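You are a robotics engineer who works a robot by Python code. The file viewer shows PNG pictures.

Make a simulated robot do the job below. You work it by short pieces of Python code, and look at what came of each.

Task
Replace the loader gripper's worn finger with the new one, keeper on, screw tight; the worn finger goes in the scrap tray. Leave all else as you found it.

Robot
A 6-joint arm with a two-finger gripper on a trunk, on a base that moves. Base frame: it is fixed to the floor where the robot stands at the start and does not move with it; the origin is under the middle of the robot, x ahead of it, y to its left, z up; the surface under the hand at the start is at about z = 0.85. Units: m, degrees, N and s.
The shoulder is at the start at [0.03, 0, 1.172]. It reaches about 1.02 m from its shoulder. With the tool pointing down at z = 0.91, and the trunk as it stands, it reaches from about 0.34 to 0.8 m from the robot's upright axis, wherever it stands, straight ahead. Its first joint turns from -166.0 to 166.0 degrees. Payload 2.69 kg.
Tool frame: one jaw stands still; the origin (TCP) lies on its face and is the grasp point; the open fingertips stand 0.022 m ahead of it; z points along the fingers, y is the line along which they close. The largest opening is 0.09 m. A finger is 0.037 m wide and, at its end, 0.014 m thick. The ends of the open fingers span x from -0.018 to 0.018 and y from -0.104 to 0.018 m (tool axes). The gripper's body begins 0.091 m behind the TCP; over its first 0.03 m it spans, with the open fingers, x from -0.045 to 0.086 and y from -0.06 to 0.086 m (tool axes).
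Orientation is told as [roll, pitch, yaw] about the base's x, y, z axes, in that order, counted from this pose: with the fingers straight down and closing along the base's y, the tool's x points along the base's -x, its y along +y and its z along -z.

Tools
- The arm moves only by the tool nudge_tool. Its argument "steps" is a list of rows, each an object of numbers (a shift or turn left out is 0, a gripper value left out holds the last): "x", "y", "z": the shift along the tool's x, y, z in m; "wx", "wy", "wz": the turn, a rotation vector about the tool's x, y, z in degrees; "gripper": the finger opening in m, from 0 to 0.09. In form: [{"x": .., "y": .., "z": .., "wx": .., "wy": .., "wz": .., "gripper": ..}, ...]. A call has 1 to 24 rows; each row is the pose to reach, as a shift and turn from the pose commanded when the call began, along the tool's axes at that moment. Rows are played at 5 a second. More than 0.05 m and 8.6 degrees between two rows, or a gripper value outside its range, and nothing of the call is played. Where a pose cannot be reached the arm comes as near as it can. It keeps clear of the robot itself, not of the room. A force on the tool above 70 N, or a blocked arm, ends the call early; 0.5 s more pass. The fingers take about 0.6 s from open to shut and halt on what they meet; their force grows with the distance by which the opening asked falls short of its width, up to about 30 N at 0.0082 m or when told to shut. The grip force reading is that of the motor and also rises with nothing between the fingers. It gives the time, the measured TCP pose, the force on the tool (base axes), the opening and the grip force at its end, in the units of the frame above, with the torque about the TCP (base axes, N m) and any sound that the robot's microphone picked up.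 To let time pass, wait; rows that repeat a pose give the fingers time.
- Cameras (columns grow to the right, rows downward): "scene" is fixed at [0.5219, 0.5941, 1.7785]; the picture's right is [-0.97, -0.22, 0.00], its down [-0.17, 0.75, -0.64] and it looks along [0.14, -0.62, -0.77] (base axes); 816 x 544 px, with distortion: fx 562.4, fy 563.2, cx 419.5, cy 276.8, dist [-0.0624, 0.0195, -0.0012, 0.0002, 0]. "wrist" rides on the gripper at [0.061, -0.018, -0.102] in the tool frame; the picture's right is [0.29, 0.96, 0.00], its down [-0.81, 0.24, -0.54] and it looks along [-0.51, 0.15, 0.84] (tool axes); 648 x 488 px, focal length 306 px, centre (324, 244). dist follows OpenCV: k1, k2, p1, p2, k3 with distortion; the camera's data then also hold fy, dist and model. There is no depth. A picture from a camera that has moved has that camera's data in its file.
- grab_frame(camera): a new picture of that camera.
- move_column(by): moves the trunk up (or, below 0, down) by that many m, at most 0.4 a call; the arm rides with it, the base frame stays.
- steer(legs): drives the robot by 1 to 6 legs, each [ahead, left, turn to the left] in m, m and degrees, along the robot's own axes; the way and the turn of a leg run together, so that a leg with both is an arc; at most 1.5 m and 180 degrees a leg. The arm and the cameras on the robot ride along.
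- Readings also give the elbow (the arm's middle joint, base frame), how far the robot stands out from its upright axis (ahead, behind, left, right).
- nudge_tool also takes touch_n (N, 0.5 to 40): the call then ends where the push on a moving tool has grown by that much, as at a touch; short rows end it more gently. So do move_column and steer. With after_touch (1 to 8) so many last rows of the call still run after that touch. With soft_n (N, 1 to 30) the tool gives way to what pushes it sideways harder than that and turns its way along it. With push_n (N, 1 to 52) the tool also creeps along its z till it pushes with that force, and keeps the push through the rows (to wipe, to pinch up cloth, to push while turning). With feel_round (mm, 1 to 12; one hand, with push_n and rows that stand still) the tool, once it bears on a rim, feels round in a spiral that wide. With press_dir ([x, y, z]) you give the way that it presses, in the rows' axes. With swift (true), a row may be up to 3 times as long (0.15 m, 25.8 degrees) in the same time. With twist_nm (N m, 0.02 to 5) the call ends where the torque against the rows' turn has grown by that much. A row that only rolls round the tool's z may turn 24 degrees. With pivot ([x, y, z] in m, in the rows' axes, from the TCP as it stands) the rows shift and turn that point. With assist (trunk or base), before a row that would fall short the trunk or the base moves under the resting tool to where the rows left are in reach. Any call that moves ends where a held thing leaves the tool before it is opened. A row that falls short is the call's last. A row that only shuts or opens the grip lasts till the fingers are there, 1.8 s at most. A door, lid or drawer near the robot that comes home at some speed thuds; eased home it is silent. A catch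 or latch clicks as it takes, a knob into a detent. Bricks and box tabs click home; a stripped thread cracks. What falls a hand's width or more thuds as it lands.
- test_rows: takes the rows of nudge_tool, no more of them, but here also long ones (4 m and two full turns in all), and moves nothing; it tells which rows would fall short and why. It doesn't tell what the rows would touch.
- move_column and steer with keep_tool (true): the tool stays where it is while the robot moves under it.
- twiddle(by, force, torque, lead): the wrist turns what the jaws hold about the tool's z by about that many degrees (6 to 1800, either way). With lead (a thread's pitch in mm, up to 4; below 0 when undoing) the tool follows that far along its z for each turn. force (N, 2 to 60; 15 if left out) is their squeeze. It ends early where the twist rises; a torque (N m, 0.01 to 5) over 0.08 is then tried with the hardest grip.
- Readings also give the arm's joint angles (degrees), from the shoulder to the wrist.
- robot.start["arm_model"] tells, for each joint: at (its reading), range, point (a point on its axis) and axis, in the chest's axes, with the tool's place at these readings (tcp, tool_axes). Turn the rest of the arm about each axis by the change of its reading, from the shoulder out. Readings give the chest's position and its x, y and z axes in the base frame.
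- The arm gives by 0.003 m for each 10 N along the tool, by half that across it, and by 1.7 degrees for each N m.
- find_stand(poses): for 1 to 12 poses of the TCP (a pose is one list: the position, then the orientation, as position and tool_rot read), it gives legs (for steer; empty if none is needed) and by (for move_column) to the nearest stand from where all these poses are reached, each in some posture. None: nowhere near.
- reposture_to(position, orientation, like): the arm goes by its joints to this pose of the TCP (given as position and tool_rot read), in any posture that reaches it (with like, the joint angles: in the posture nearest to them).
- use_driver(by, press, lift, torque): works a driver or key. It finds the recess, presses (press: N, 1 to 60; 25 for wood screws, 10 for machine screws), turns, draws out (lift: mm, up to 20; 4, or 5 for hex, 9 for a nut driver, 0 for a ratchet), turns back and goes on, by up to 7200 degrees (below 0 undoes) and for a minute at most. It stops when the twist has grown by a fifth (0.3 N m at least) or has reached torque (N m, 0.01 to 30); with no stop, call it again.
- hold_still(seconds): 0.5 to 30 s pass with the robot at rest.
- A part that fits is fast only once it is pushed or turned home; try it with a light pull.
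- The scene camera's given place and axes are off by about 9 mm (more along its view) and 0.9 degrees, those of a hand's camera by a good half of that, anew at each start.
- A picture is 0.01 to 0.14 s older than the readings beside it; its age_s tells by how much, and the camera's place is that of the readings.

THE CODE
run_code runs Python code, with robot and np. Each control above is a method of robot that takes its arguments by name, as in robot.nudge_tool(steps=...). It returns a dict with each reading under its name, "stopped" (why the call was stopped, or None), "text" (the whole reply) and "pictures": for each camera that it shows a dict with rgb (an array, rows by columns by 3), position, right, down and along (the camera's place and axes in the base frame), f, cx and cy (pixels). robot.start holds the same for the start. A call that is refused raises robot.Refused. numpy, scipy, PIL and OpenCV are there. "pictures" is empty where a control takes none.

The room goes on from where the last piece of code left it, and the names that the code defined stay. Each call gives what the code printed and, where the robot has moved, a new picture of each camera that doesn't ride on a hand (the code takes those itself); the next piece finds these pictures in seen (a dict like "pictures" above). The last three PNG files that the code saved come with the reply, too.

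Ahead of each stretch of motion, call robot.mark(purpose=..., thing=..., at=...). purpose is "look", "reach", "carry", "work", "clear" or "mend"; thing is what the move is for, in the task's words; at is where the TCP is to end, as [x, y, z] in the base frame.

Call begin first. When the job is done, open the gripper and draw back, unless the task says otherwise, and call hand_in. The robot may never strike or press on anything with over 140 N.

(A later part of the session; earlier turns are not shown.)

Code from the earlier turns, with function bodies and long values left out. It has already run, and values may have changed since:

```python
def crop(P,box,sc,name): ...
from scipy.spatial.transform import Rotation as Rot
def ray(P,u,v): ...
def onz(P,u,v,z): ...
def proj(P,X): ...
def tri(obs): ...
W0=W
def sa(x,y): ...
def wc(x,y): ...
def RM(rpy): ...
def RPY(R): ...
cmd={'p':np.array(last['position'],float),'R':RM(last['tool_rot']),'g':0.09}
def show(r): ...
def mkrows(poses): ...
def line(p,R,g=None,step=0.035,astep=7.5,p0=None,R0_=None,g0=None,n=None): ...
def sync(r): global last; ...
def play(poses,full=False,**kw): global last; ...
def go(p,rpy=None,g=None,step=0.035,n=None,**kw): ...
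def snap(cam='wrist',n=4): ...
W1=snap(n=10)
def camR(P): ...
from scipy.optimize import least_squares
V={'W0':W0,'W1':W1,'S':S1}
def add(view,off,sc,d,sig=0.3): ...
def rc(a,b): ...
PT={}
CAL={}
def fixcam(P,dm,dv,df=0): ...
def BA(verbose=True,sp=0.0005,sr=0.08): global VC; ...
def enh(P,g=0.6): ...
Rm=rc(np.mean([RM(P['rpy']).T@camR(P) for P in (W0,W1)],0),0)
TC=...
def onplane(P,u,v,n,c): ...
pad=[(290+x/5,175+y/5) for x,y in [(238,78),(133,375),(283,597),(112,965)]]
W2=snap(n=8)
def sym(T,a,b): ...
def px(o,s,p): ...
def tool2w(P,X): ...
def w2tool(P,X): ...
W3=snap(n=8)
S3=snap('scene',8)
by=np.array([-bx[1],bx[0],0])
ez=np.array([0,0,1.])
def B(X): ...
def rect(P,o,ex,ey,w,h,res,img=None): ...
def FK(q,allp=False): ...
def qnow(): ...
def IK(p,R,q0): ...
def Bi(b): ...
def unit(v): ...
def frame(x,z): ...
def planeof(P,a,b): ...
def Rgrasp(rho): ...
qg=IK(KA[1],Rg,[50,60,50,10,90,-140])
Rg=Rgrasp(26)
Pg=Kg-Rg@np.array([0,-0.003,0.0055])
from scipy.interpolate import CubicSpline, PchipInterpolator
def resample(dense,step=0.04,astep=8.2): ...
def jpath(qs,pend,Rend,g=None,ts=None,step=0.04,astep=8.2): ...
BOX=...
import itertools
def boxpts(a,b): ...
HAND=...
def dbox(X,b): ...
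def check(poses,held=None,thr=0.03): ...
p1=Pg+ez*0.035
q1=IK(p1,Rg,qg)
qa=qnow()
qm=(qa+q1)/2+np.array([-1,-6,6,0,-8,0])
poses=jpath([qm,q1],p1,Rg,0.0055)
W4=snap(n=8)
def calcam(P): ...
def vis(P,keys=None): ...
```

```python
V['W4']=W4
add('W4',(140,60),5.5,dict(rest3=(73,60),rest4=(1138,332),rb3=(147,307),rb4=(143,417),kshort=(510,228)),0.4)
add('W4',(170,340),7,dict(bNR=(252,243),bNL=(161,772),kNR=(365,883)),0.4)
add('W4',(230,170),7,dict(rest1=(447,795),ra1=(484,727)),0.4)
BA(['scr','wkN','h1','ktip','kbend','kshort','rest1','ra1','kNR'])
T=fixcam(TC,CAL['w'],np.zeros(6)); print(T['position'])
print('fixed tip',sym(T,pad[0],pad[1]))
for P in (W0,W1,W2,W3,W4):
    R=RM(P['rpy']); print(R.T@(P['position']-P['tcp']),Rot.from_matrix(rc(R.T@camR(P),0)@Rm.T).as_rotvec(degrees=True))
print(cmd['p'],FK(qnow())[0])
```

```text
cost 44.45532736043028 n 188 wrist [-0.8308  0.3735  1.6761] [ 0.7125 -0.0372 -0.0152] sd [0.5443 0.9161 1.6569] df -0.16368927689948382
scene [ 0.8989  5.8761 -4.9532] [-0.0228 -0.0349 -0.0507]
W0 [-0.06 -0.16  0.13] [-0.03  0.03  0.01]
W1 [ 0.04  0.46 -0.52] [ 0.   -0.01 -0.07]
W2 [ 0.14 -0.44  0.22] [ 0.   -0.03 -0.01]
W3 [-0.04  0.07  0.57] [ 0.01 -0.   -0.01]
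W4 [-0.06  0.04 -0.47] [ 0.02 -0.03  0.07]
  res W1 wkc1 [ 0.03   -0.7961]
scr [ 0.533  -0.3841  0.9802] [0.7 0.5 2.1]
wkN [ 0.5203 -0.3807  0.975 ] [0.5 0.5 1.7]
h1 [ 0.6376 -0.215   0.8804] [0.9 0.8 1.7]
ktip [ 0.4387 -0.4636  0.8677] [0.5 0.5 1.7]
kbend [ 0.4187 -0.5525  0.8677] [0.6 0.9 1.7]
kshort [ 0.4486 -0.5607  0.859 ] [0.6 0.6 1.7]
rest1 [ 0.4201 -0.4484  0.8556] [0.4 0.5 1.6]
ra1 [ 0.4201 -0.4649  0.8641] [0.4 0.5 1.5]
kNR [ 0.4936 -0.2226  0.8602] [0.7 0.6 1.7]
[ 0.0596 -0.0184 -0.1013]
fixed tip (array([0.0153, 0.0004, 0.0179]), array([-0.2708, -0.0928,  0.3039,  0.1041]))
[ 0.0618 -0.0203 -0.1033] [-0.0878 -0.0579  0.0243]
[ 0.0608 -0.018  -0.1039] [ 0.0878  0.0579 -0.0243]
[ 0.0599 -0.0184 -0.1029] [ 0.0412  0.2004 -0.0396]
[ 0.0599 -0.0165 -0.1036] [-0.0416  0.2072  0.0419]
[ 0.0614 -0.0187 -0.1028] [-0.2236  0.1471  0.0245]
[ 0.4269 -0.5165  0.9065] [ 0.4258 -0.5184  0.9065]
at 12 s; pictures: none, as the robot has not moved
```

```python
Rm=rc(np.mean([RM(P['rpy']).T@camR(P) for P in (W0,W1,W2,W3,W4)],0),0)
TC.update(right=Rm[:,0],down=Rm[:,1],along=Rm[:,2],position=np.array([0.061,-0.0184,-0.1025]))
T=fixcam(TC,CAL['w'],np.zeros(6),CAL['df'])
def tcam(P):
    R=rc(camR(P),0)@Rm.T; return P['position']-R@TC['position'],R
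LOG=[]
def look(n=6,resync=True):
    P=snap(n=n); p,R=tcam(P)
    print('cam-tcp',p,RPY(R).round(2),'minus cmd mm',((p-cmd['p'])*1e3).round(2),Rot.from_matrix(R@cmd['R'].T).as_rotvec(degrees=True).round(2),'minus reading',((p-P['tcp'])*1e3).round(1))
    LOG.append(P); P['p']=p;P['R']=R
    if resync: cmd['p']=p;cmd['R']=R
    return P
W4b=look(1)
zk=0.8672
L=[(onz(VC['W3'],*px((280,65),6,(494,195)),zk),onz(VC['W3'],*px((280,65),6,(338,738)),zk)),(onz(VC['W1'],*px((105,0),8,(870,315)),zk),onz(VC['W1'],*px((105,0),8,(220,108)),zk)),(onz(VC['W4'],*px((140,60),5.5,(868,675)),zk),onz(VC['W4'],*px((140,60),5.5,(921,470)),zk))]
for a,b in L: print(B(a),B(b))
a,b=L[0]; kd=unit(unit(a-b)+unit(L[1][0]-L[1][1])); kn=np.cross(kd,ez); Kg=a+kd*(-0.394-a@by)/(kd@by); print(B(Kg),B(PT['rb4']))
KEY0=dict(Kg=Kg.copy(),kd=kd.copy(),tip=PT['ktip'].copy())
Rg=Rgrasp(26); Pg=Kg-Rg@np.array([0,-0.0033,0.006])
p1=Pg-Rg[:,2]*0.009
r=play(line(p1,Rg,None,n=3))
W5=look()
crop(enh(W5,.5),(200,110,400,330),5,'a.png')
print(sym(T,pad[0],pad[1]),W5['R'].T@(Kg-W5['p']))
```

```text
cam-tcp [ 0.4268 -0.5196  0.9065] [26.08  0.14 76.4 ] minus cmd mm [-0.1  -3.17  0.02] [-0.12  0.11 -0.27] minus reading [ 0.  -0.5  0.3]
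[ 0.5398 -0.342   0.8672] [ 0.5411 -0.4046  0.8672]
[ 0.5397 -0.3417  0.8672] [ 0.5408 -0.4189  0.8672]
[ 0.5408 -0.4057  0.8672] [ 0.5412 -0.4235  0.8672]
[ 0.5407 -0.394   0.8672] [ 0.5958 -0.4166  0.8641]
{'stopped': None, 'time_s': 13.5, 'position': [0.4301, -0.5148, 0.8817], 'tool_rot': [25.8, -0.2, 77.0], 'wrist_force': [0.6, 0.6, 1.2], 'torque': [-0.05, 0.03, 0.01], 'grip_width': 0.0048, 'grip_force': 0.0, 'joint angles': [47.1, 70.4, 0.0, 52.7, -14.2, 78.9, -118.6]}
cam-tcp [ 0.4307 -0.5142  0.8809] [25.73 -0.24 77.04] minus cmd mm [ 0.58  1.97 -1.21] [ 0.18 -0.31  0.36] minus reading [ 0.6  0.6 -0.8]
(array([0.0154, 0.0002, 0.0185]), array([-0.2833, -0.097 ,  0.3178,  0.1087])) [ 0.0021 -0.0026  0.014 ]
at 14 s; pictures: scene, a.png
```

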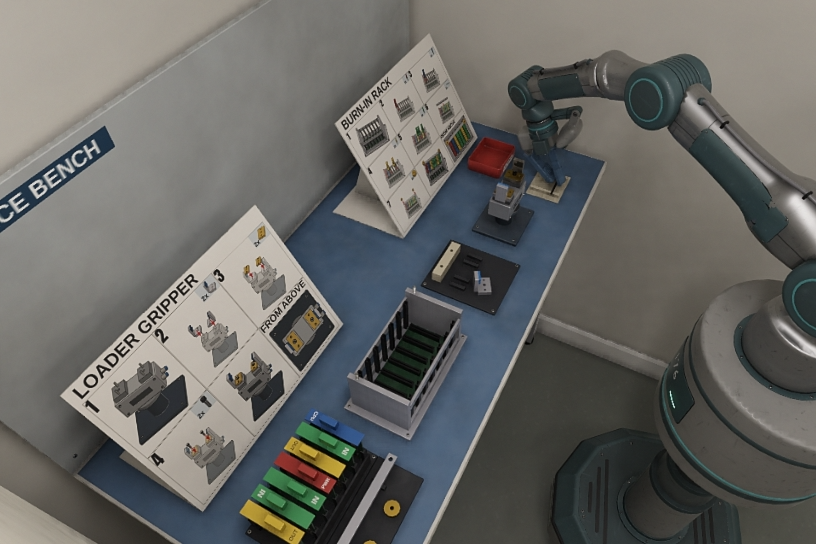

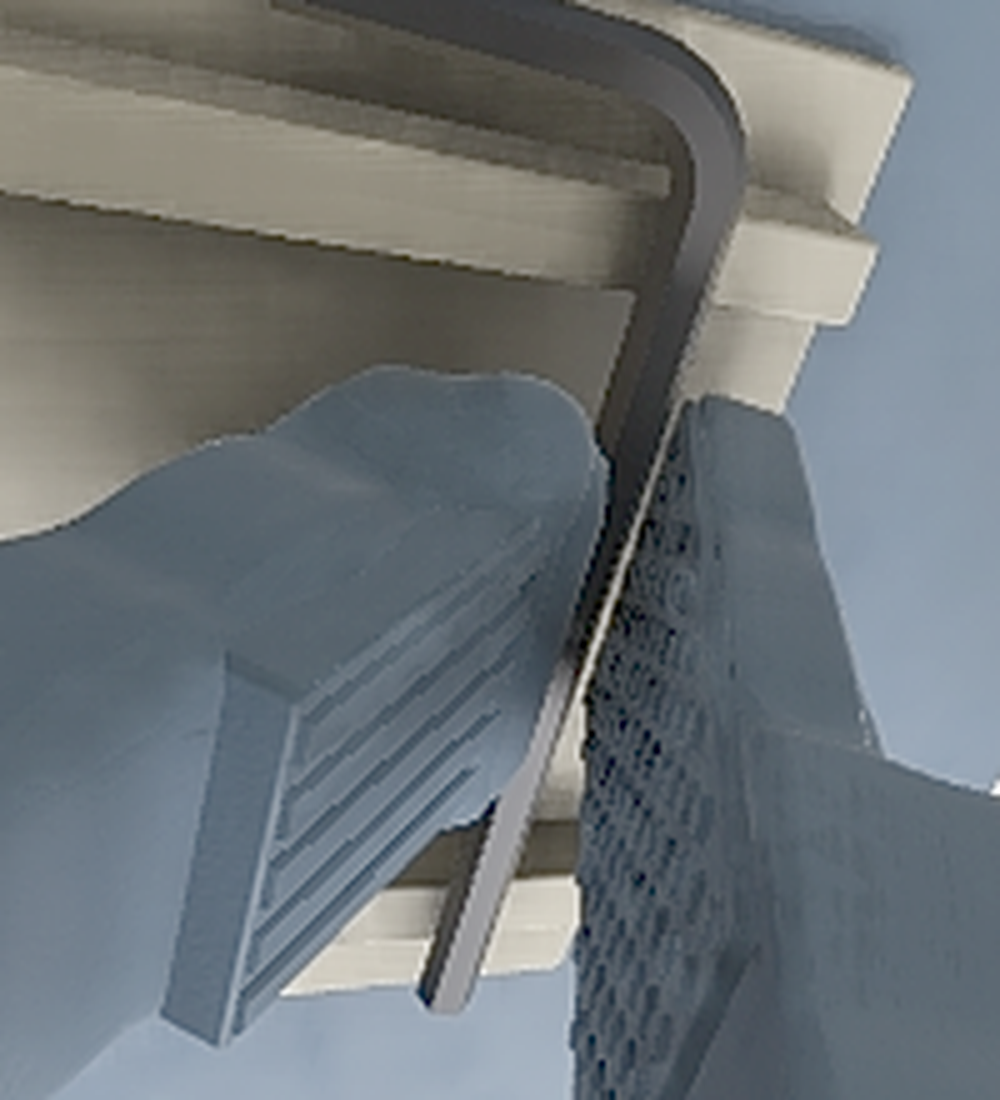

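```python
def pnp(P,obs,sp=0.001,sr=0.15,sig=0.4):
    ks=list(obs); X=np.array([PT[k] for k in ks]); U=np.array([obs[k] for k in ks])
    def f(x): return np.r_[((proj(fixcam(P,CAL['w'],x,CAL['df']),X).T-U)/sig).ravel(),x[:3]/sp,x[3:]/np.radians(sr)]
    s=least_squares(f,np.zeros(6),x_scale=1e-3); x=s.x
    p,R=tcam(fixcam(P,np.zeros(6),x))
    print('pnp shift mm',(x[:3]*1e3).round(2),np.degrees(x[3:]).round(2),'res px',(s.fun[:-6]*sig).round(1),'\n tcp',p,RPY(R).round(2))
    return p,R,fixcam(P,CAL['w'],x,CAL['df'])
def pxs(o,s,d): return {k:px(o,s,v) for k,v in d.items()}
p,R,C=pnp(W5,pxs((200,110),5,dict(rest4=(913,72),rest1=(557,965),ktip=(443,1003))))
print(R.T@(Kg-p))
for q in [(663,295),(445,998),(712,295),(470,1003),(634,297),(418,992)]:
    X=onz(C,*px((200,110),5,q),zk); print(q,B(X),R.T@(X-p))
print('rail',R.T@(onz(C,*px((200,110),5,(800,318)),0.8641)-p))
```

```text
pnp shift mm [-1.39 -0.01  0.47] [0.07 0.08 0.04] res px [-0.  -0.   0.   0.5  0.1 -0.4] 
 tcp [ 0.4292 -0.5141  0.8815] [25.82 -0.3  77.08]
[ 0.0018 -0.0043  0.0139]
(663, 295) [ 0.5423 -0.4172  0.8672] [ 0.0251 -0.0051  0.0133]
(445, 998) [ 0.5393 -0.3408  0.8672] [-0.0514 -0.0042  0.0142]
(712, 295) [ 0.538  -0.4178  0.8672] [ 0.0256 -0.0012  0.0152]
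(470, 1003) [ 0.5361 -0.3396  0.8672] [-0.0527 -0.0014  0.0155]
(634, 297) [ 0.5447 -0.4167  0.8672] [ 0.0246 -0.0073  0.0123]
(418, 992) [ 0.5426 -0.3421  0.8672] [-0.05   -0.0072  0.0127]
rail [0.0236 0.0076 0.0229]
at 14 s; pictures: none, as the robot has not moved
```

```python
cmd['p']=p;cmd['R']=R
def rel(d,w=(0,0,0),g=None): return (cmd['p']+cmd['R']@np.array(d,float),cmd['R']@Rot.from_rotvec(w,degrees=True).as_matrix(),g)
r=play([rel((0.003,-0.0009,0.003))]+[rel((0.003,-0.0009,z)) for z in np.arange(0.004,0.0125,0.001)],touch_n=7,full=True)
W6=look(resync=False)
crop(enh(W6,.5),(200,110,400,330),5,'a.png')
```

```text
time_s: 15.8
position: [0.4271, -0.5148, 0.8732]
tool_rot: [25.8, -0.2, 77.0]
wrist_force: [-0.8, 1.2, 5.4]
torque: [0.02, 0.01, -0.01]
grip_width: 0.0048
grip_force: 1.8
joint angles: [47.4, 71.1, 0.0, 52.5, -14.3, 78.3, -118.7]
elbow: [0.299, -0.2916, 1.2605]
joints allow a turn about the tool's z of: [290.0, -50.0]
trunk travel left (down, up): [-0.24, 0.3]
robot x, y, heading: [0.0008, -0.0006, -0.2]
stands out: [0.594, 0.27, 0.27, 0.617]
chest position: [0.0043, -0.0019, 1.1697]
chest axes: [[1.0, 0.0, -0.0027], [0.0, 1.0, 0.0024], [0.0027, -0.0024, 1.0]]
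stops so far: 1
cam-tcp [ 0.4275 -0.5175  0.8734] [25.76 -0.25 76.97] minus cmd mm [ 3.28 -1.5   3.02] [-0.06 -0.05 -0.11] minus reading [ 0.4 -2.7  0.2]
at 16 s; pictures: scene, a.png
```

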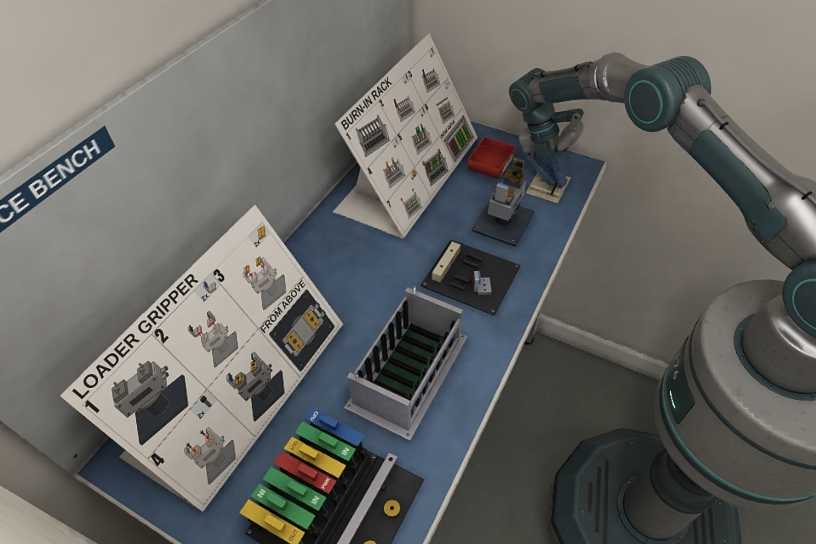

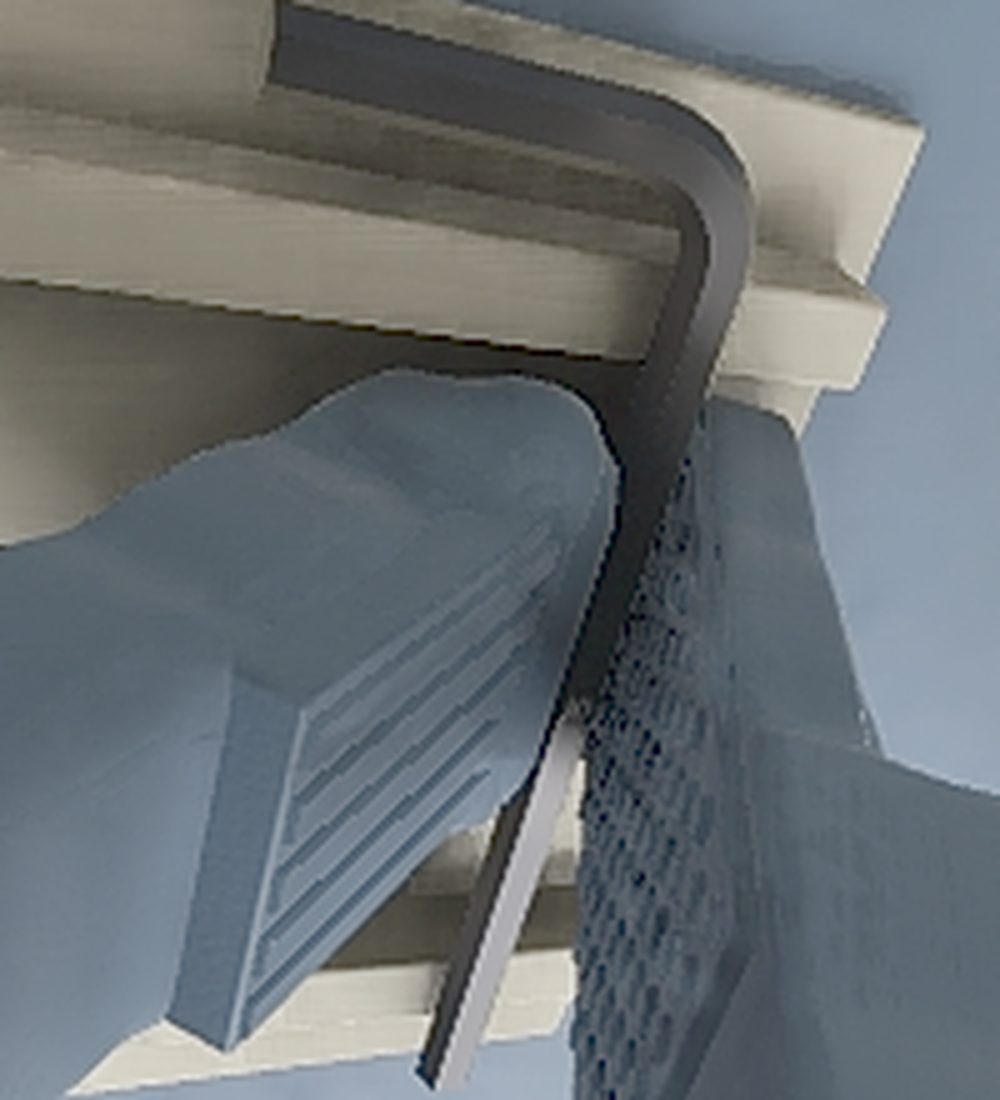

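```python
crop(enh(W6,.6),(90,70,200,170),7,'b.png')
p,R,C=pnp(W6,pxs((200,110),5,dict(rest4=(924,127),rest1=(560,1030))))
print(R.T@(Kg-p))
r=play([rel((0,0,0),g=0.0)],full=True)
W7=look(resync=False)
crop(enh(W7,.5),(100,60,400,350),4,'a.png')
```

```text
pnp shift mm [-0.95  1.    1.23] [ 0.02  0.08 -0.07] res px [ 0.2  0.1 -0.1 -0. ] 
 tcp [ 0.4265 -0.5164  0.8747] [25.85 -0.25 76.9 ]
[-0.0011 -0.0032  0.0068]
time_s: 20.9
position: [0.4274, -0.5158, 0.8739]
tool_rot: [25.7, -0.3, 77.1]
wrist_force: [0.5, -0.2, 5.8]
mean force: [-0.35, 0.86, 5.71]
torque: [0.02, 0.0, 0.0]
grip_width: 0.0048
grip_force: 1.7
joint angles: [47.4, 71.2, 0.0, 52.3, -14.3, 78.4, -118.7]
elbow: [0.299, -0.2916, 1.2605]
joints allow a turn about the tool's z of: [290.0, -50.0]
trunk travel left (down, up): [-0.24, 0.3]
robot x, y, heading: [0.0008, -0.0006, -0.2]
stands out: [0.594, 0.27, 0.27, 0.617]
chest position: [0.0044, -0.002, 1.1696]
chest axes: [[1.0, 0.0, -0.0027], [0.0, 1.0, 0.0025], [0.0027, -0.0025, 1.0]]
stops so far: 1
cam-tcp [ 0.4278 -0.5175  0.8743] [25.71 -0.28 77.04] minus cmd mm [ 3.56 -1.44  4.  ] [-0.04 -0.11 -0.04] minus reading [ 0.4 -1.7  0.4]
at 21 s; pictures: scene, b.png, a.png
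```

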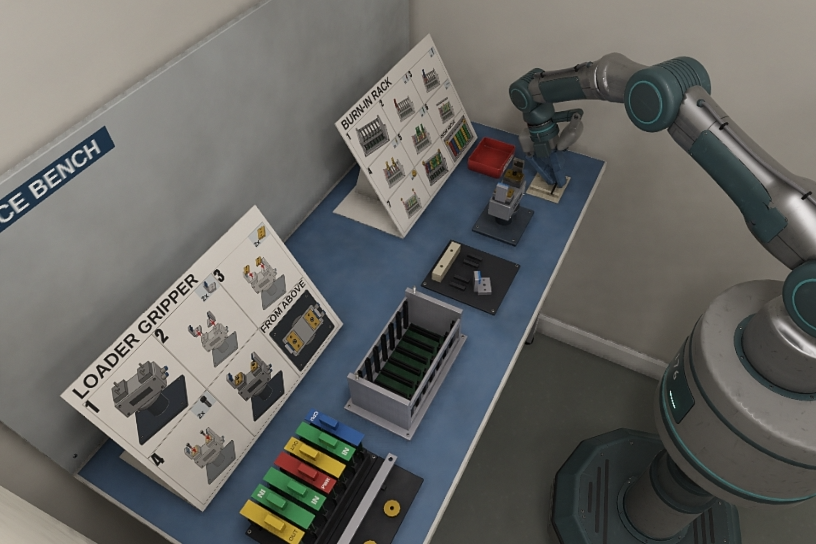

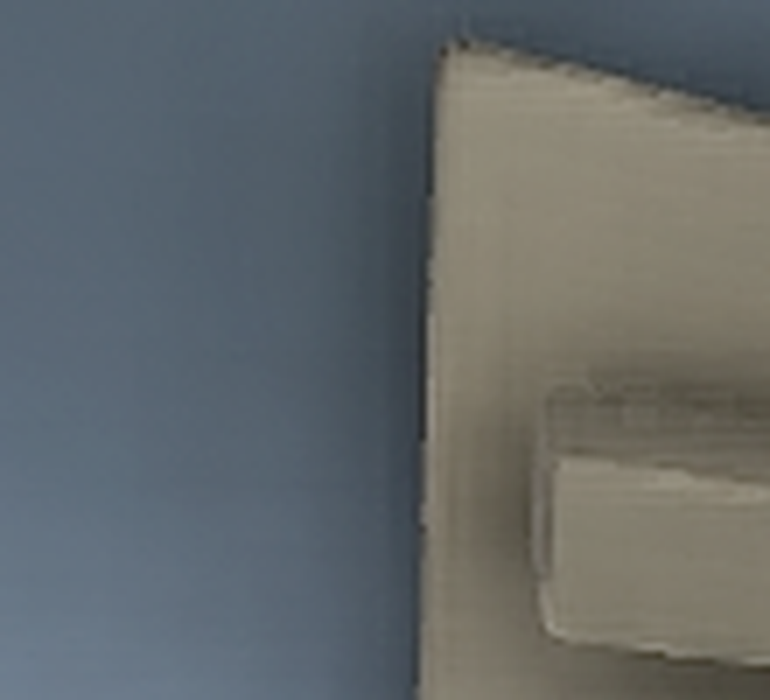

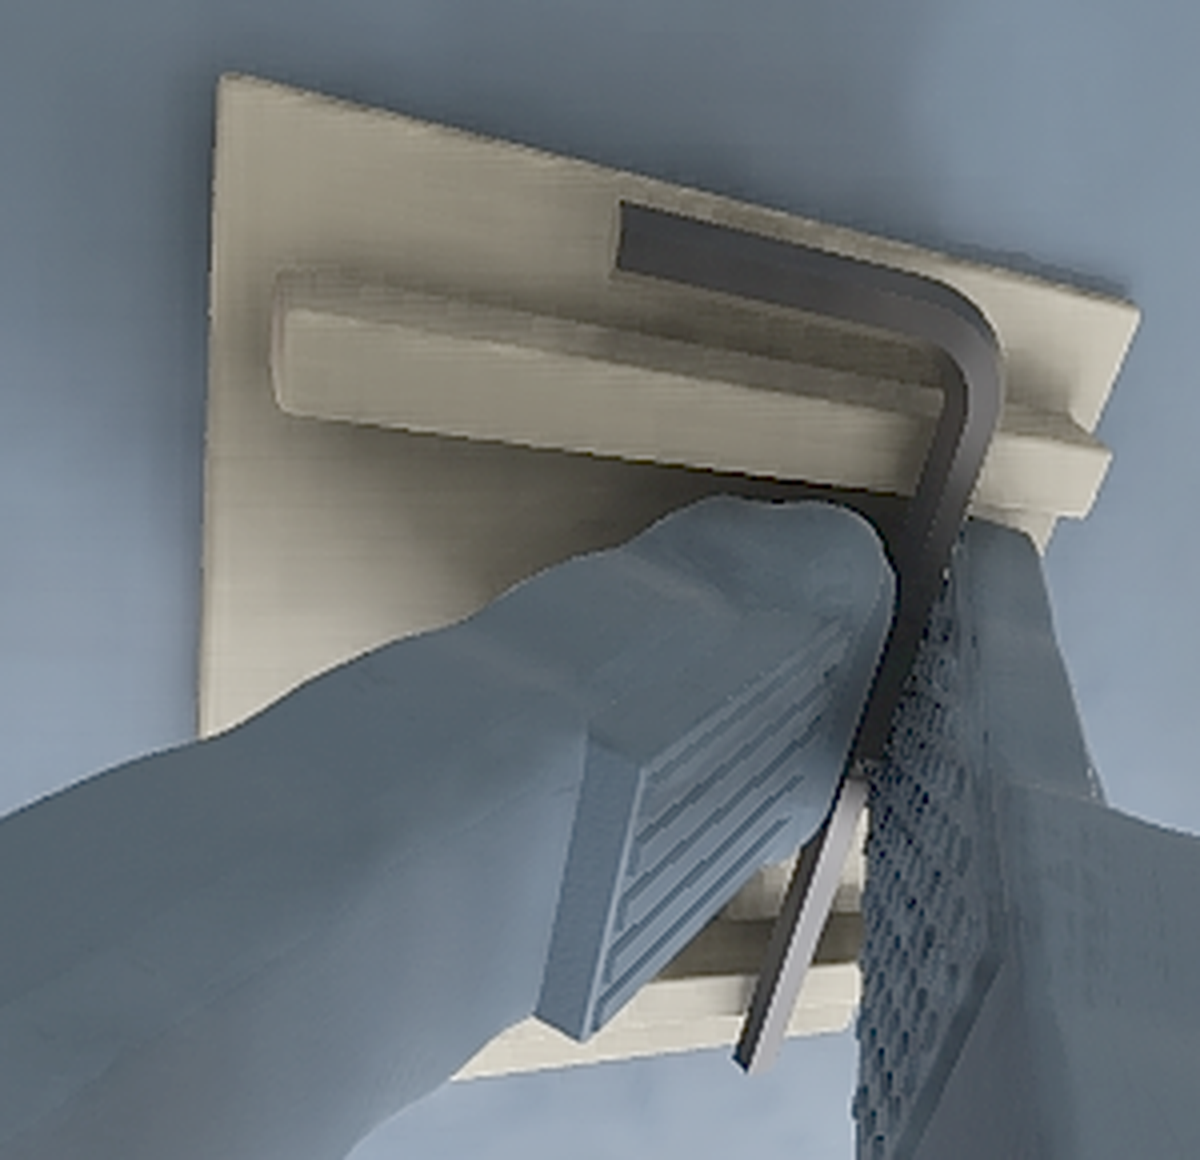

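```python
for n,o,s,a,b in [('W4 back',(230,170),7,(203,568),(100,1047)),('W6 back',(200,110),5,(303,708),(229,1050)),('W7 back',(100,60),4,(642,765),(585,1040)),('14 back',(205,165),7,(248,530),(163,1015)),('39 back',(150,140),7,(272,560),(237,1062))]:
    print(n,sym(T,px(o,s,a),px(o,s,b))[0])
print(mkrows([rel((0,0,0),g=0.0)]))
d=np.abs(W7['rgb'].astype(int)-W6['rgb']).sum(2); crop(np.clip(d*4,0,255).astype(np.uint8),(100,60,400,350),3,'a.png')
```

```text
W4 back [ 0.0129 -0.0225 -0.0341]
W6 back [ 0.0129 -0.0221 -0.0341]
W7 back [ 0.013  -0.0221 -0.0341]
14 back [ 0.013  -0.028  -0.0316]
39 back [ 0.0131 -0.0427 -0.0279]
[{'x': 0.0, 'y': 0.0, 'z': 0.0, 'wx': 0.0, 'wy': 0.0, 'wz': 0.0, 'gripper': 0.0}]
at 21 s; pictures: a.png
```

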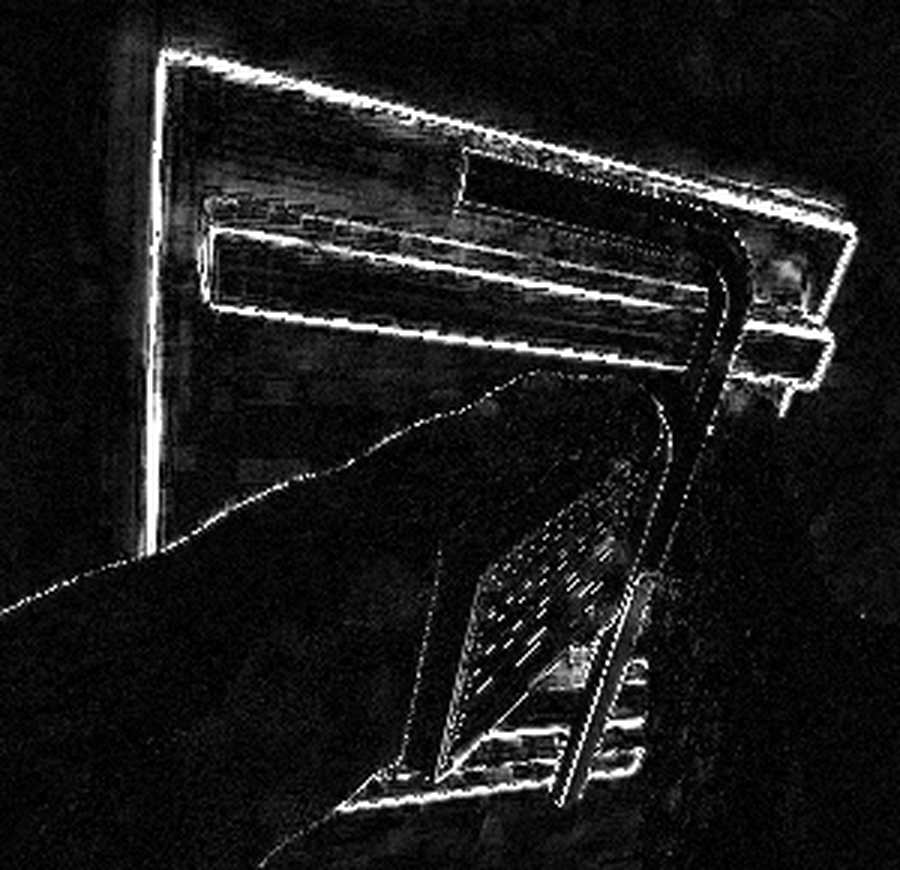

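```python
robot.mark(purpose='mend',thing="hex key",at=Pg.tolist())
pc=cmd['p'].copy();Rc=cmd['R'].copy()
r=play([rel((0,0,-0.009),g=0.010),rel((0,0,-0.009),g=0.010)])
r=play([(pc-Rc[:,2]*0.004,Rc,0.010),(pc,Rc,0.0),(pc,Rc,0.0),(pc,Rc,0.0)],full=True)
W7=look(resync=False)
crop(enh(W7,.5),(100,60,400,350),4,'a.png')
```

```text
{'stopped': None, 'time_s': 21.7, 'position': [0.4307, -0.5162, 0.8791], 'tool_rot': [25.7, -0.2, 77.1], 'wrist_force': [-0.4, -0.6, 0.1], 'torque': [0.01, 0.0, 0.01], 'grip_width': 0.0102, 'grip_force': 0.1, 'joint angles': [47.2, 71.1, 0.0, 51.5, -14.2, 79.4, -118.9]}
time_s: 22.6
position: [0.4279, -0.5156, 0.873]
tool_rot: [25.8, -0.2, 77.1]
wrist_force: [-0.3, 1.3, 6.5]
mean force: [0.33, 0.56, 4.05]
torque: [0.0, 0.01, -0.03]
grip_width: 0.0047
grip_force: 28.0
joint angles: [47.3, 71.3, 0.0, 52.2, -14.3, 78.6, -118.7]
elbow: [0.2993, -0.2912, 1.263]
joints allow a turn about the tool's z of: [290.0, -50.0]
trunk travel left (down, up): [-0.24, 0.3]
robot x, y, heading: [0.0008, -0.0006, -0.2]
stands out: [0.594, 0.27, 0.27, 0.617]
chest position: [0.0022, -0.003, 1.1709]
chest axes: [[1.0, 0.0001, -0.0027], [0.0, 1.0, 0.0024], [0.0027, -0.0024, 1.0]]
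stops so far: 1
cam-tcp [ 0.4271 -0.5171  0.8736] [25.85 -0.25 76.96] minus cmd mm [ 2.86 -1.06  3.22] [-0.04  0.04 -0.13] minus reading [-0.8 -1.5  0.6]
at 23 s; pictures: scene, a.png
```

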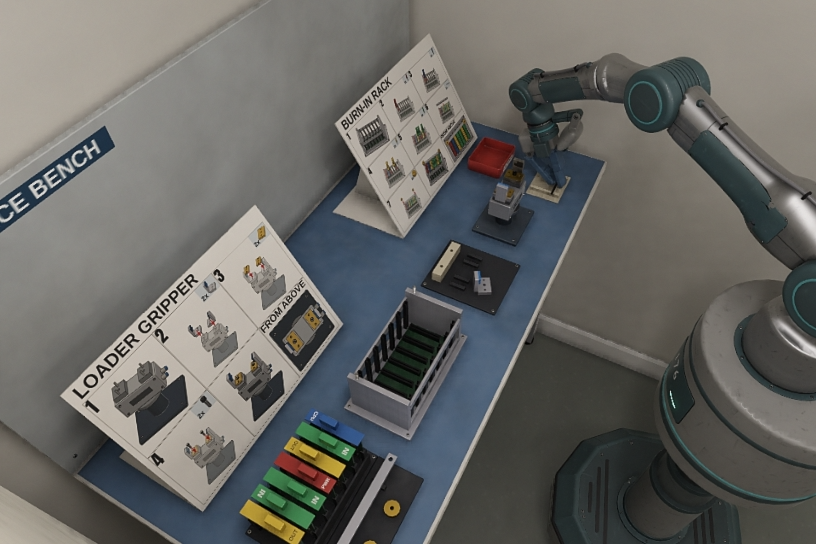

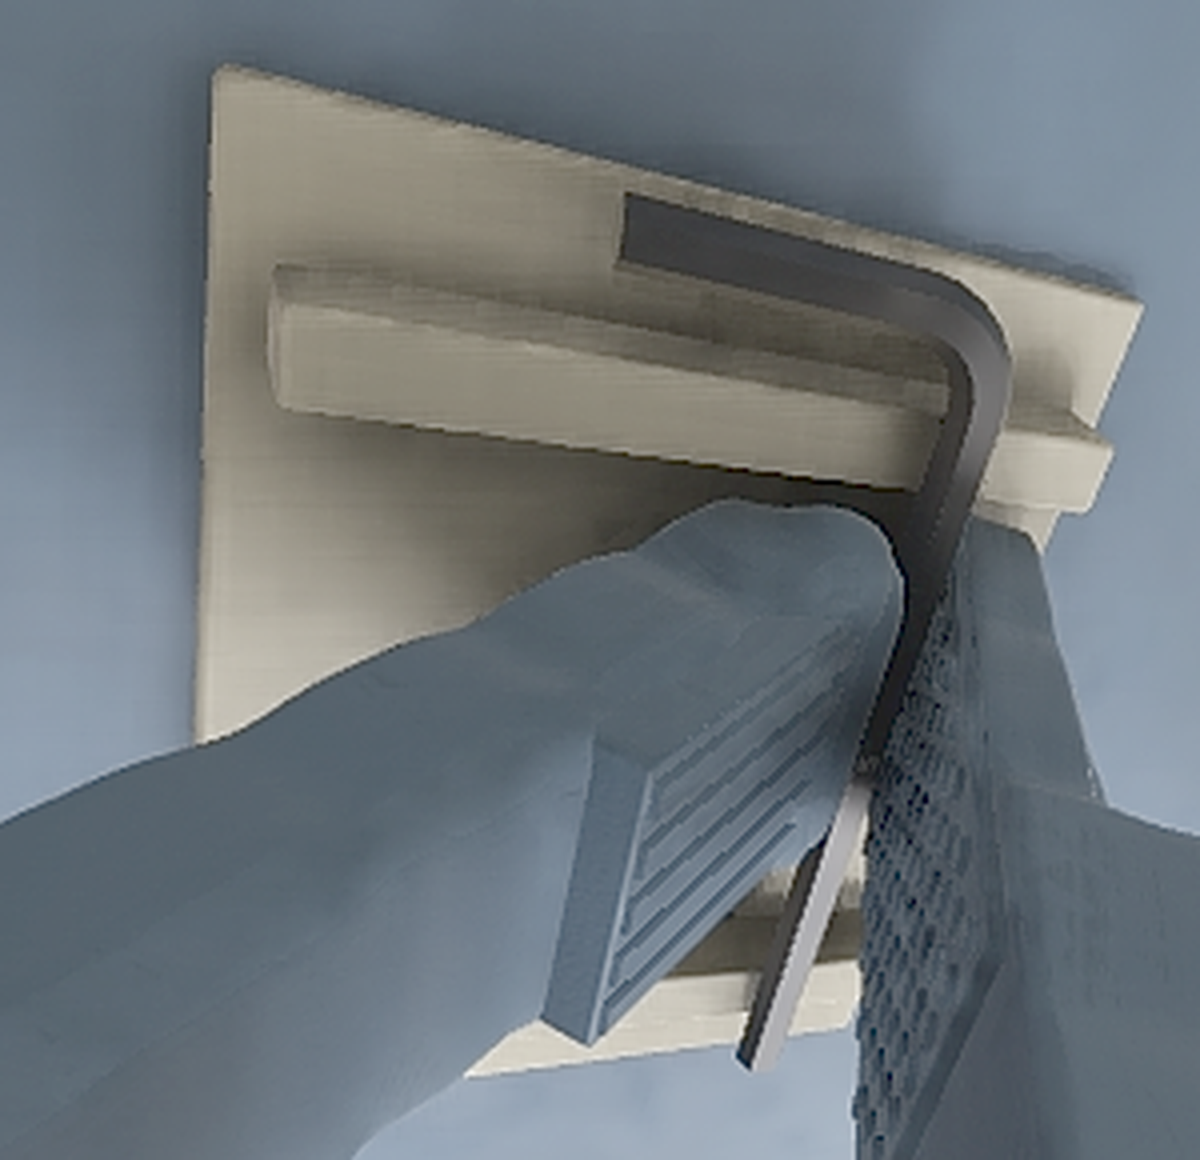

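```python
robot.mark(purpose='carry',thing="hex key",at=(PT['h2']+ez*0.045).tolist())
r=play([(pc+ez*z+kn*0.002,Rc,None) for z in (0.006,0.013,0.02)])
W8=look(resync=False)
crop(enh(W8,.5),(100,60,400,350),4,'a.png')
```

```text
{'stopped': 'stopped in row 3: the held thing left the tool; the commanded pose is now the measured one', 'time_s': 23.9, 'position': [0.4278, -0.5156, 0.8905], 'tool_rot': [25.8, -0.3, 77.1], 'wrist_force': [-0.2, -0.6, 0.6], 'torque': [0.0, 0.01, -0.01], 'grip_width': 0.0, 'grip_force': 22.9, 'joint angles': [47.4, 69.5, 0.0, 53.0, -14.3, 79.5, -119.0]}
cam-tcp [ 0.4278 -0.5169  0.8913] [25.88 -0.28 77.05] minus cmd mm [ 0.04 -1.31  0.81] [ 0.    0.08 -0.05] minus reading [ 0.  -1.3  0.8]
at 24 s; pictures: scene, a.png
```

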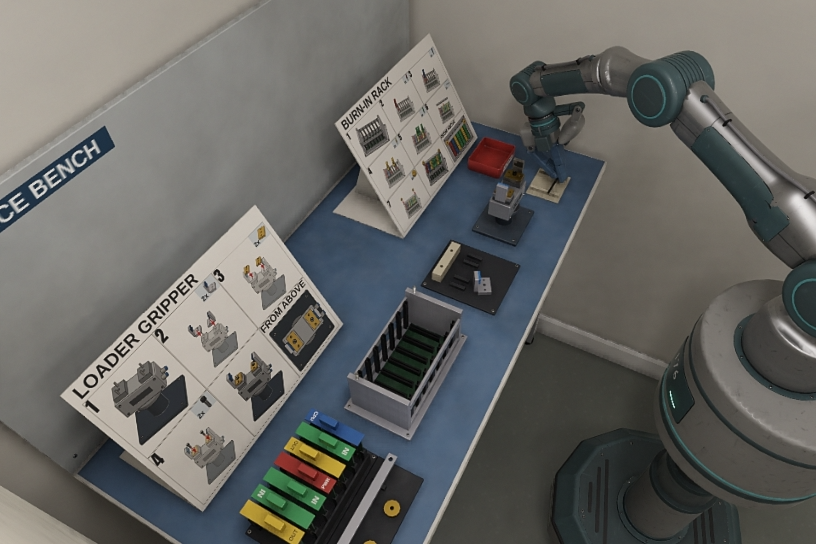

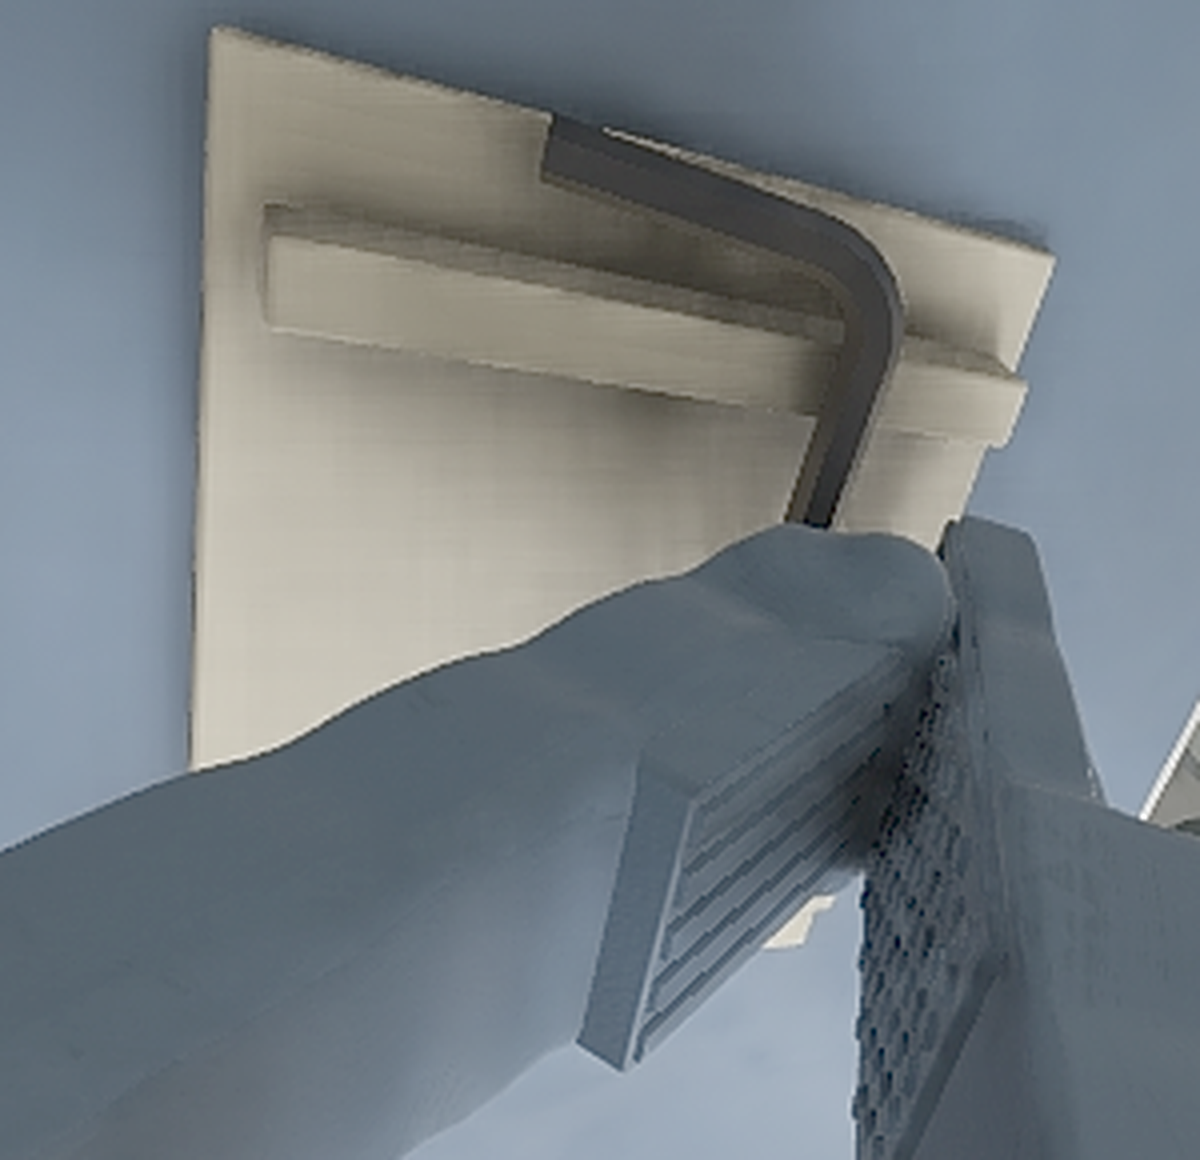

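```python
p7,R7,C7=pnp(W7,pxs((100,60),4,dict(rest3=(217,68),rest4=(1143,305),rb3=(280,301),rb4=(282,405))))
print('key in tool',R7.T@(Kg-p7))
for n,q in [('outer corner',(730,499)),('front',(830,505)),('diag',(885,535)),('fix tip in',(975,517)),('fix tip out',(1030,535))]:
    for x in (0.012,0.015,0.018):
        X=onplane(T,*px((100,60),4,q),[1,0,0],x); print(n,X,'height',round((p7+R7@X)[2]-0.8556,4))
p8,R8,C8=pnp(W8,pxs((100,60),4,dict(rest3=(214,29),rest4=(1055,260),rb3=(271,236),rb4=(269,326),rest1=(803,945))))
for q in [(812,520),(862,370),(547,147)]: print(B(onz(C8,*px((100,60),4,q),zk)))
crop(enh(W2,.8),(40,130,120,200),10,'a.png'); crop(enh(S3,.8),(570,140,620,185),16,'b.png'); crop(enh(W2,.7),(195,105,320,240),8,'c.png')
```

```text
pnp shift mm [-0.66  0.68  0.09] [0.02 0.06 0.  ] res px [-0.3  0.3  0.2 -0.   1.   0.4 -0.9 -0.7] 
 tcp [ 0.4263 -0.5164  0.8737] [25.92 -0.26 76.96]
key in tool [-0.001  -0.0029  0.0058]
outer corner [ 0.012  -0.0221  0.0167] height -0.0067
outer corner [ 0.015  -0.0219  0.0093] height 0.0001
outer corner [ 0.018  -0.0217  0.0019] height 0.0069
front [ 0.012  -0.0119  0.0227] height -0.0076
front [ 0.015  -0.0124  0.0149] height -0.0007
front [ 0.018  -0.0128  0.0071] height 0.0061
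diag [ 0.012  -0.0058  0.0187] height -0.0013
diag [ 0.015  -0.0066  0.0111] height 0.0051
diag [ 0.018  -0.0075  0.0036] height 0.0116
fix tip in [0.012  0.0048 0.0315] height -0.0081
fix tip in [0.015  0.0034 0.0231] height -0.0013
fix tip in [0.018  0.0019 0.0148] height 0.0056
fix tip out [0.012  0.0115 0.0308] height -0.0046
fix tip out [0.015  0.0096 0.0224] height 0.002
fix tip out [0.018  0.0077 0.0141] height 0.0087
pnp shift mm [-1.29 -0.28 -0.28] [0.07 0.07 0.04] res px [-0.1  0.6  0.1 -0.3  0.4 -0.2 -0.3 -0.4 -0.1  0.3] 
 tcp [ 0.4264 -0.5171  0.8912] [25.96 -0.34 77.09]
[ 0.5445 -0.4064  0.8672]
[ 0.5441 -0.4229  0.8672]
[ 0.5772 -0.4356  0.8672]
at 24 s; pictures: a.png, b.png, c.png
```

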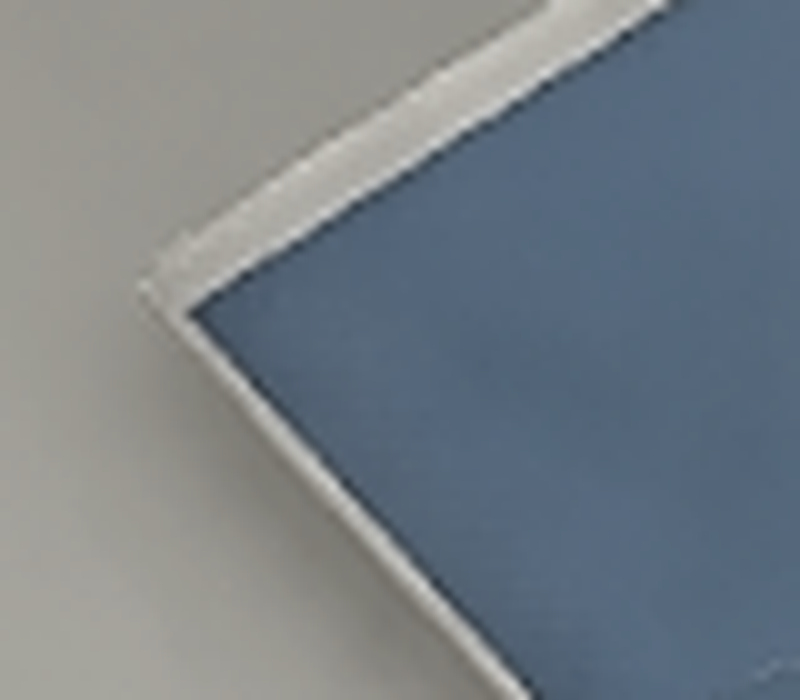

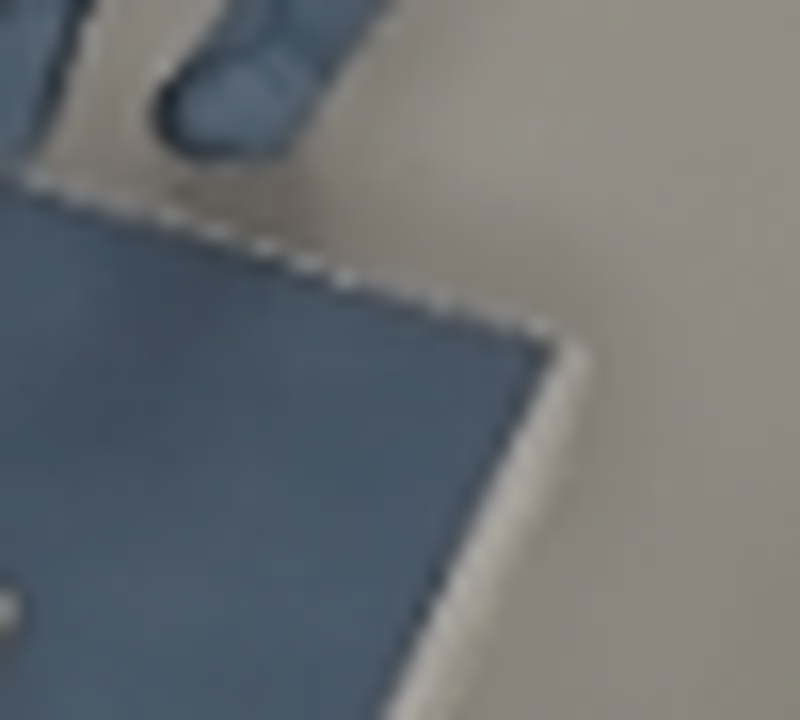

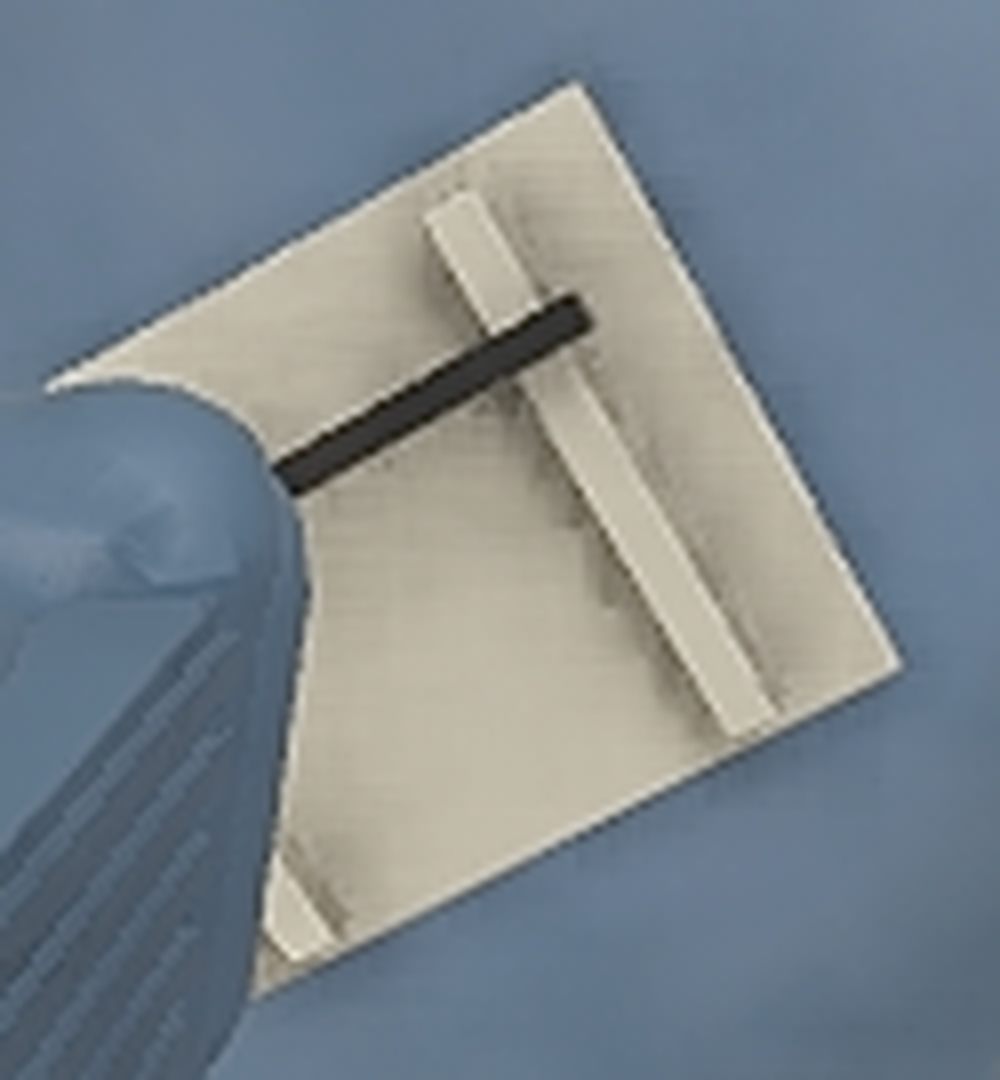

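```python
X,e=tri([(VC['W2'],40+18.7,130+31.5),(VC['S'],570+555/16,140+345/16)]); print(B(X),e)
def edge_pts(P,rows,lo,hi):
    out=[]
    a=P['rgb'].astype(float); bl=a[...,2]-a[...,0]
    for v in rows:
        u0=lo(v); seg=bl[v,u0:u0+hi]; th=(seg.max()+seg.min())/2
        i=np.where(np.diff(np.sign(seg-th))!=0)[0]
        if len(i)==1: i=i[0]; out.append((u0+i+0.5+(th-seg[i])/(seg[i+1]-seg[i]),v+0.5))
    out=np.array(out); c=np.polyfit(out[:,1],out[:,0],1); return (np.polyval(c,rows[0]),rows[0]),(np.polyval(c,rows[-1]),rows[-1])
e3=edge_pts(W3,list(range(10,180)),lambda v:int(261-v*0.272)-6,12); e4=edge_pts(W4,list(range(10,240)),lambda v:int(491-v*0.465)-6,12)
n3,c3=planeof(VC['W3'],*e3); n4,c4=planeof(VC['W4'],*e4)
for y in (-0.45,-0.38,-0.3): print(B(np.linalg.solve(np.array([n3,n4,by]),[c3,c4,y])))
print(PT['rest1'],PT['kshort'])
# plate's end face seen in W7
for q in [((700,188),(700,176))]:
    top=onz(C7,*px((100,60),4,q[0]),0.8556); print(B(top),B(onplane(C7,*px((100,60),4,q[1]),by,top@by)))
crop(enh(W5,.6),(100,50,400,130),4,'a.png')
```

```text
[ 0.459  -0.5435  0.8527] [0.0004, 0.0004]
[ 0.4573 -0.45    0.8511]
[ 0.4573 -0.38    0.8512]
[ 0.4574 -0.3     0.8513]
[ 0.4201 -0.4484  0.8556] [ 0.4486 -0.5607  0.859 ]
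[ 0.566  -0.4359  0.8556] [ 0.5643 -0.4359  0.8504]
at 24 s; pictures: a.png
```

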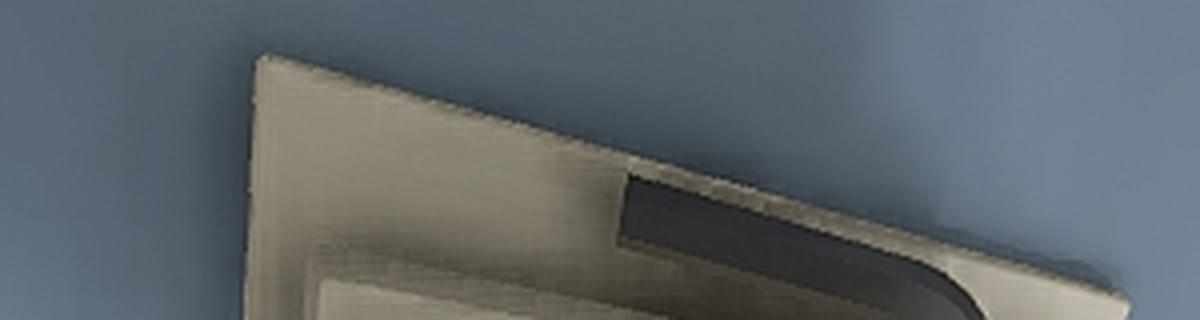

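```python
cmd['p']=p8;cmd['R']=R8
print(B(PT['rest1']),B(PT['rest4']),B(PT['ra1']),B(onz(C7,*px((100,60),4,(1112,450)),0.8641)),B(onz(C8,*px((100,60),4,(1027,384)),0.8641)))
kd=unit(unit(PT['rest1']-PT['rest4'])*[1,1,0]); kn=np.cross(kd,ez)
Rg=Rgrasp(20)
w1=Bi([0.5428,-0.3955,0.8772]); w2=Bi([0.5245,-0.3955,0.8772])
robot.mark(purpose='mend',thing="hex key",at=Bi([0.523,-0.3955,0.871]).tolist())
poses=line(w1+ez*0.009,Rg,0.010,n=3)+line(w1,Rg,0.010,p0=w1+ez*0.009,R0_=Rg,n=2)+[(w1,Rg,0.010)]+line(w2,Rg,0.010,p0=w1,R0_=Rg,n=6)
r=play(poses)
W9=look(resync=False)
crop(enh(W9,.5),(40,60,360,360),3.6,'a.png')
```

```text
[ 0.5178 -0.3308  0.8556] [ 0.5186 -0.4357  0.8558] [ 0.5219 -0.3467  0.8641] [ 0.5222 -0.4232  0.8641] [ 0.5223 -0.4239  0.8641]
{'stopped': None, 'time_s': 26.8, 'position': [0.4113, -0.5135, 0.8766], 'tool_rot': [19.8, 0.3, 76.1], 'wrist_force': [-0.4, 0.2, 0.1], 'torque': [-0.01, 0.01, 0.05], 'grip_width': 0.01, 'grip_force': 0.1, 'joint angles': [49.1, 64.5, 0.0, 64.9, -12.4, 67.1, -118.7]}
cam-tcp [ 0.4116 -0.5129  0.8773] [19.72  0.11 76.15] minus cmd mm [ 1.   -0.12  0.11] [-0.17 -0.24  0.03] minus reading [0.3 0.6 0.7]
at 27 s; pictures: scene, a.png
```

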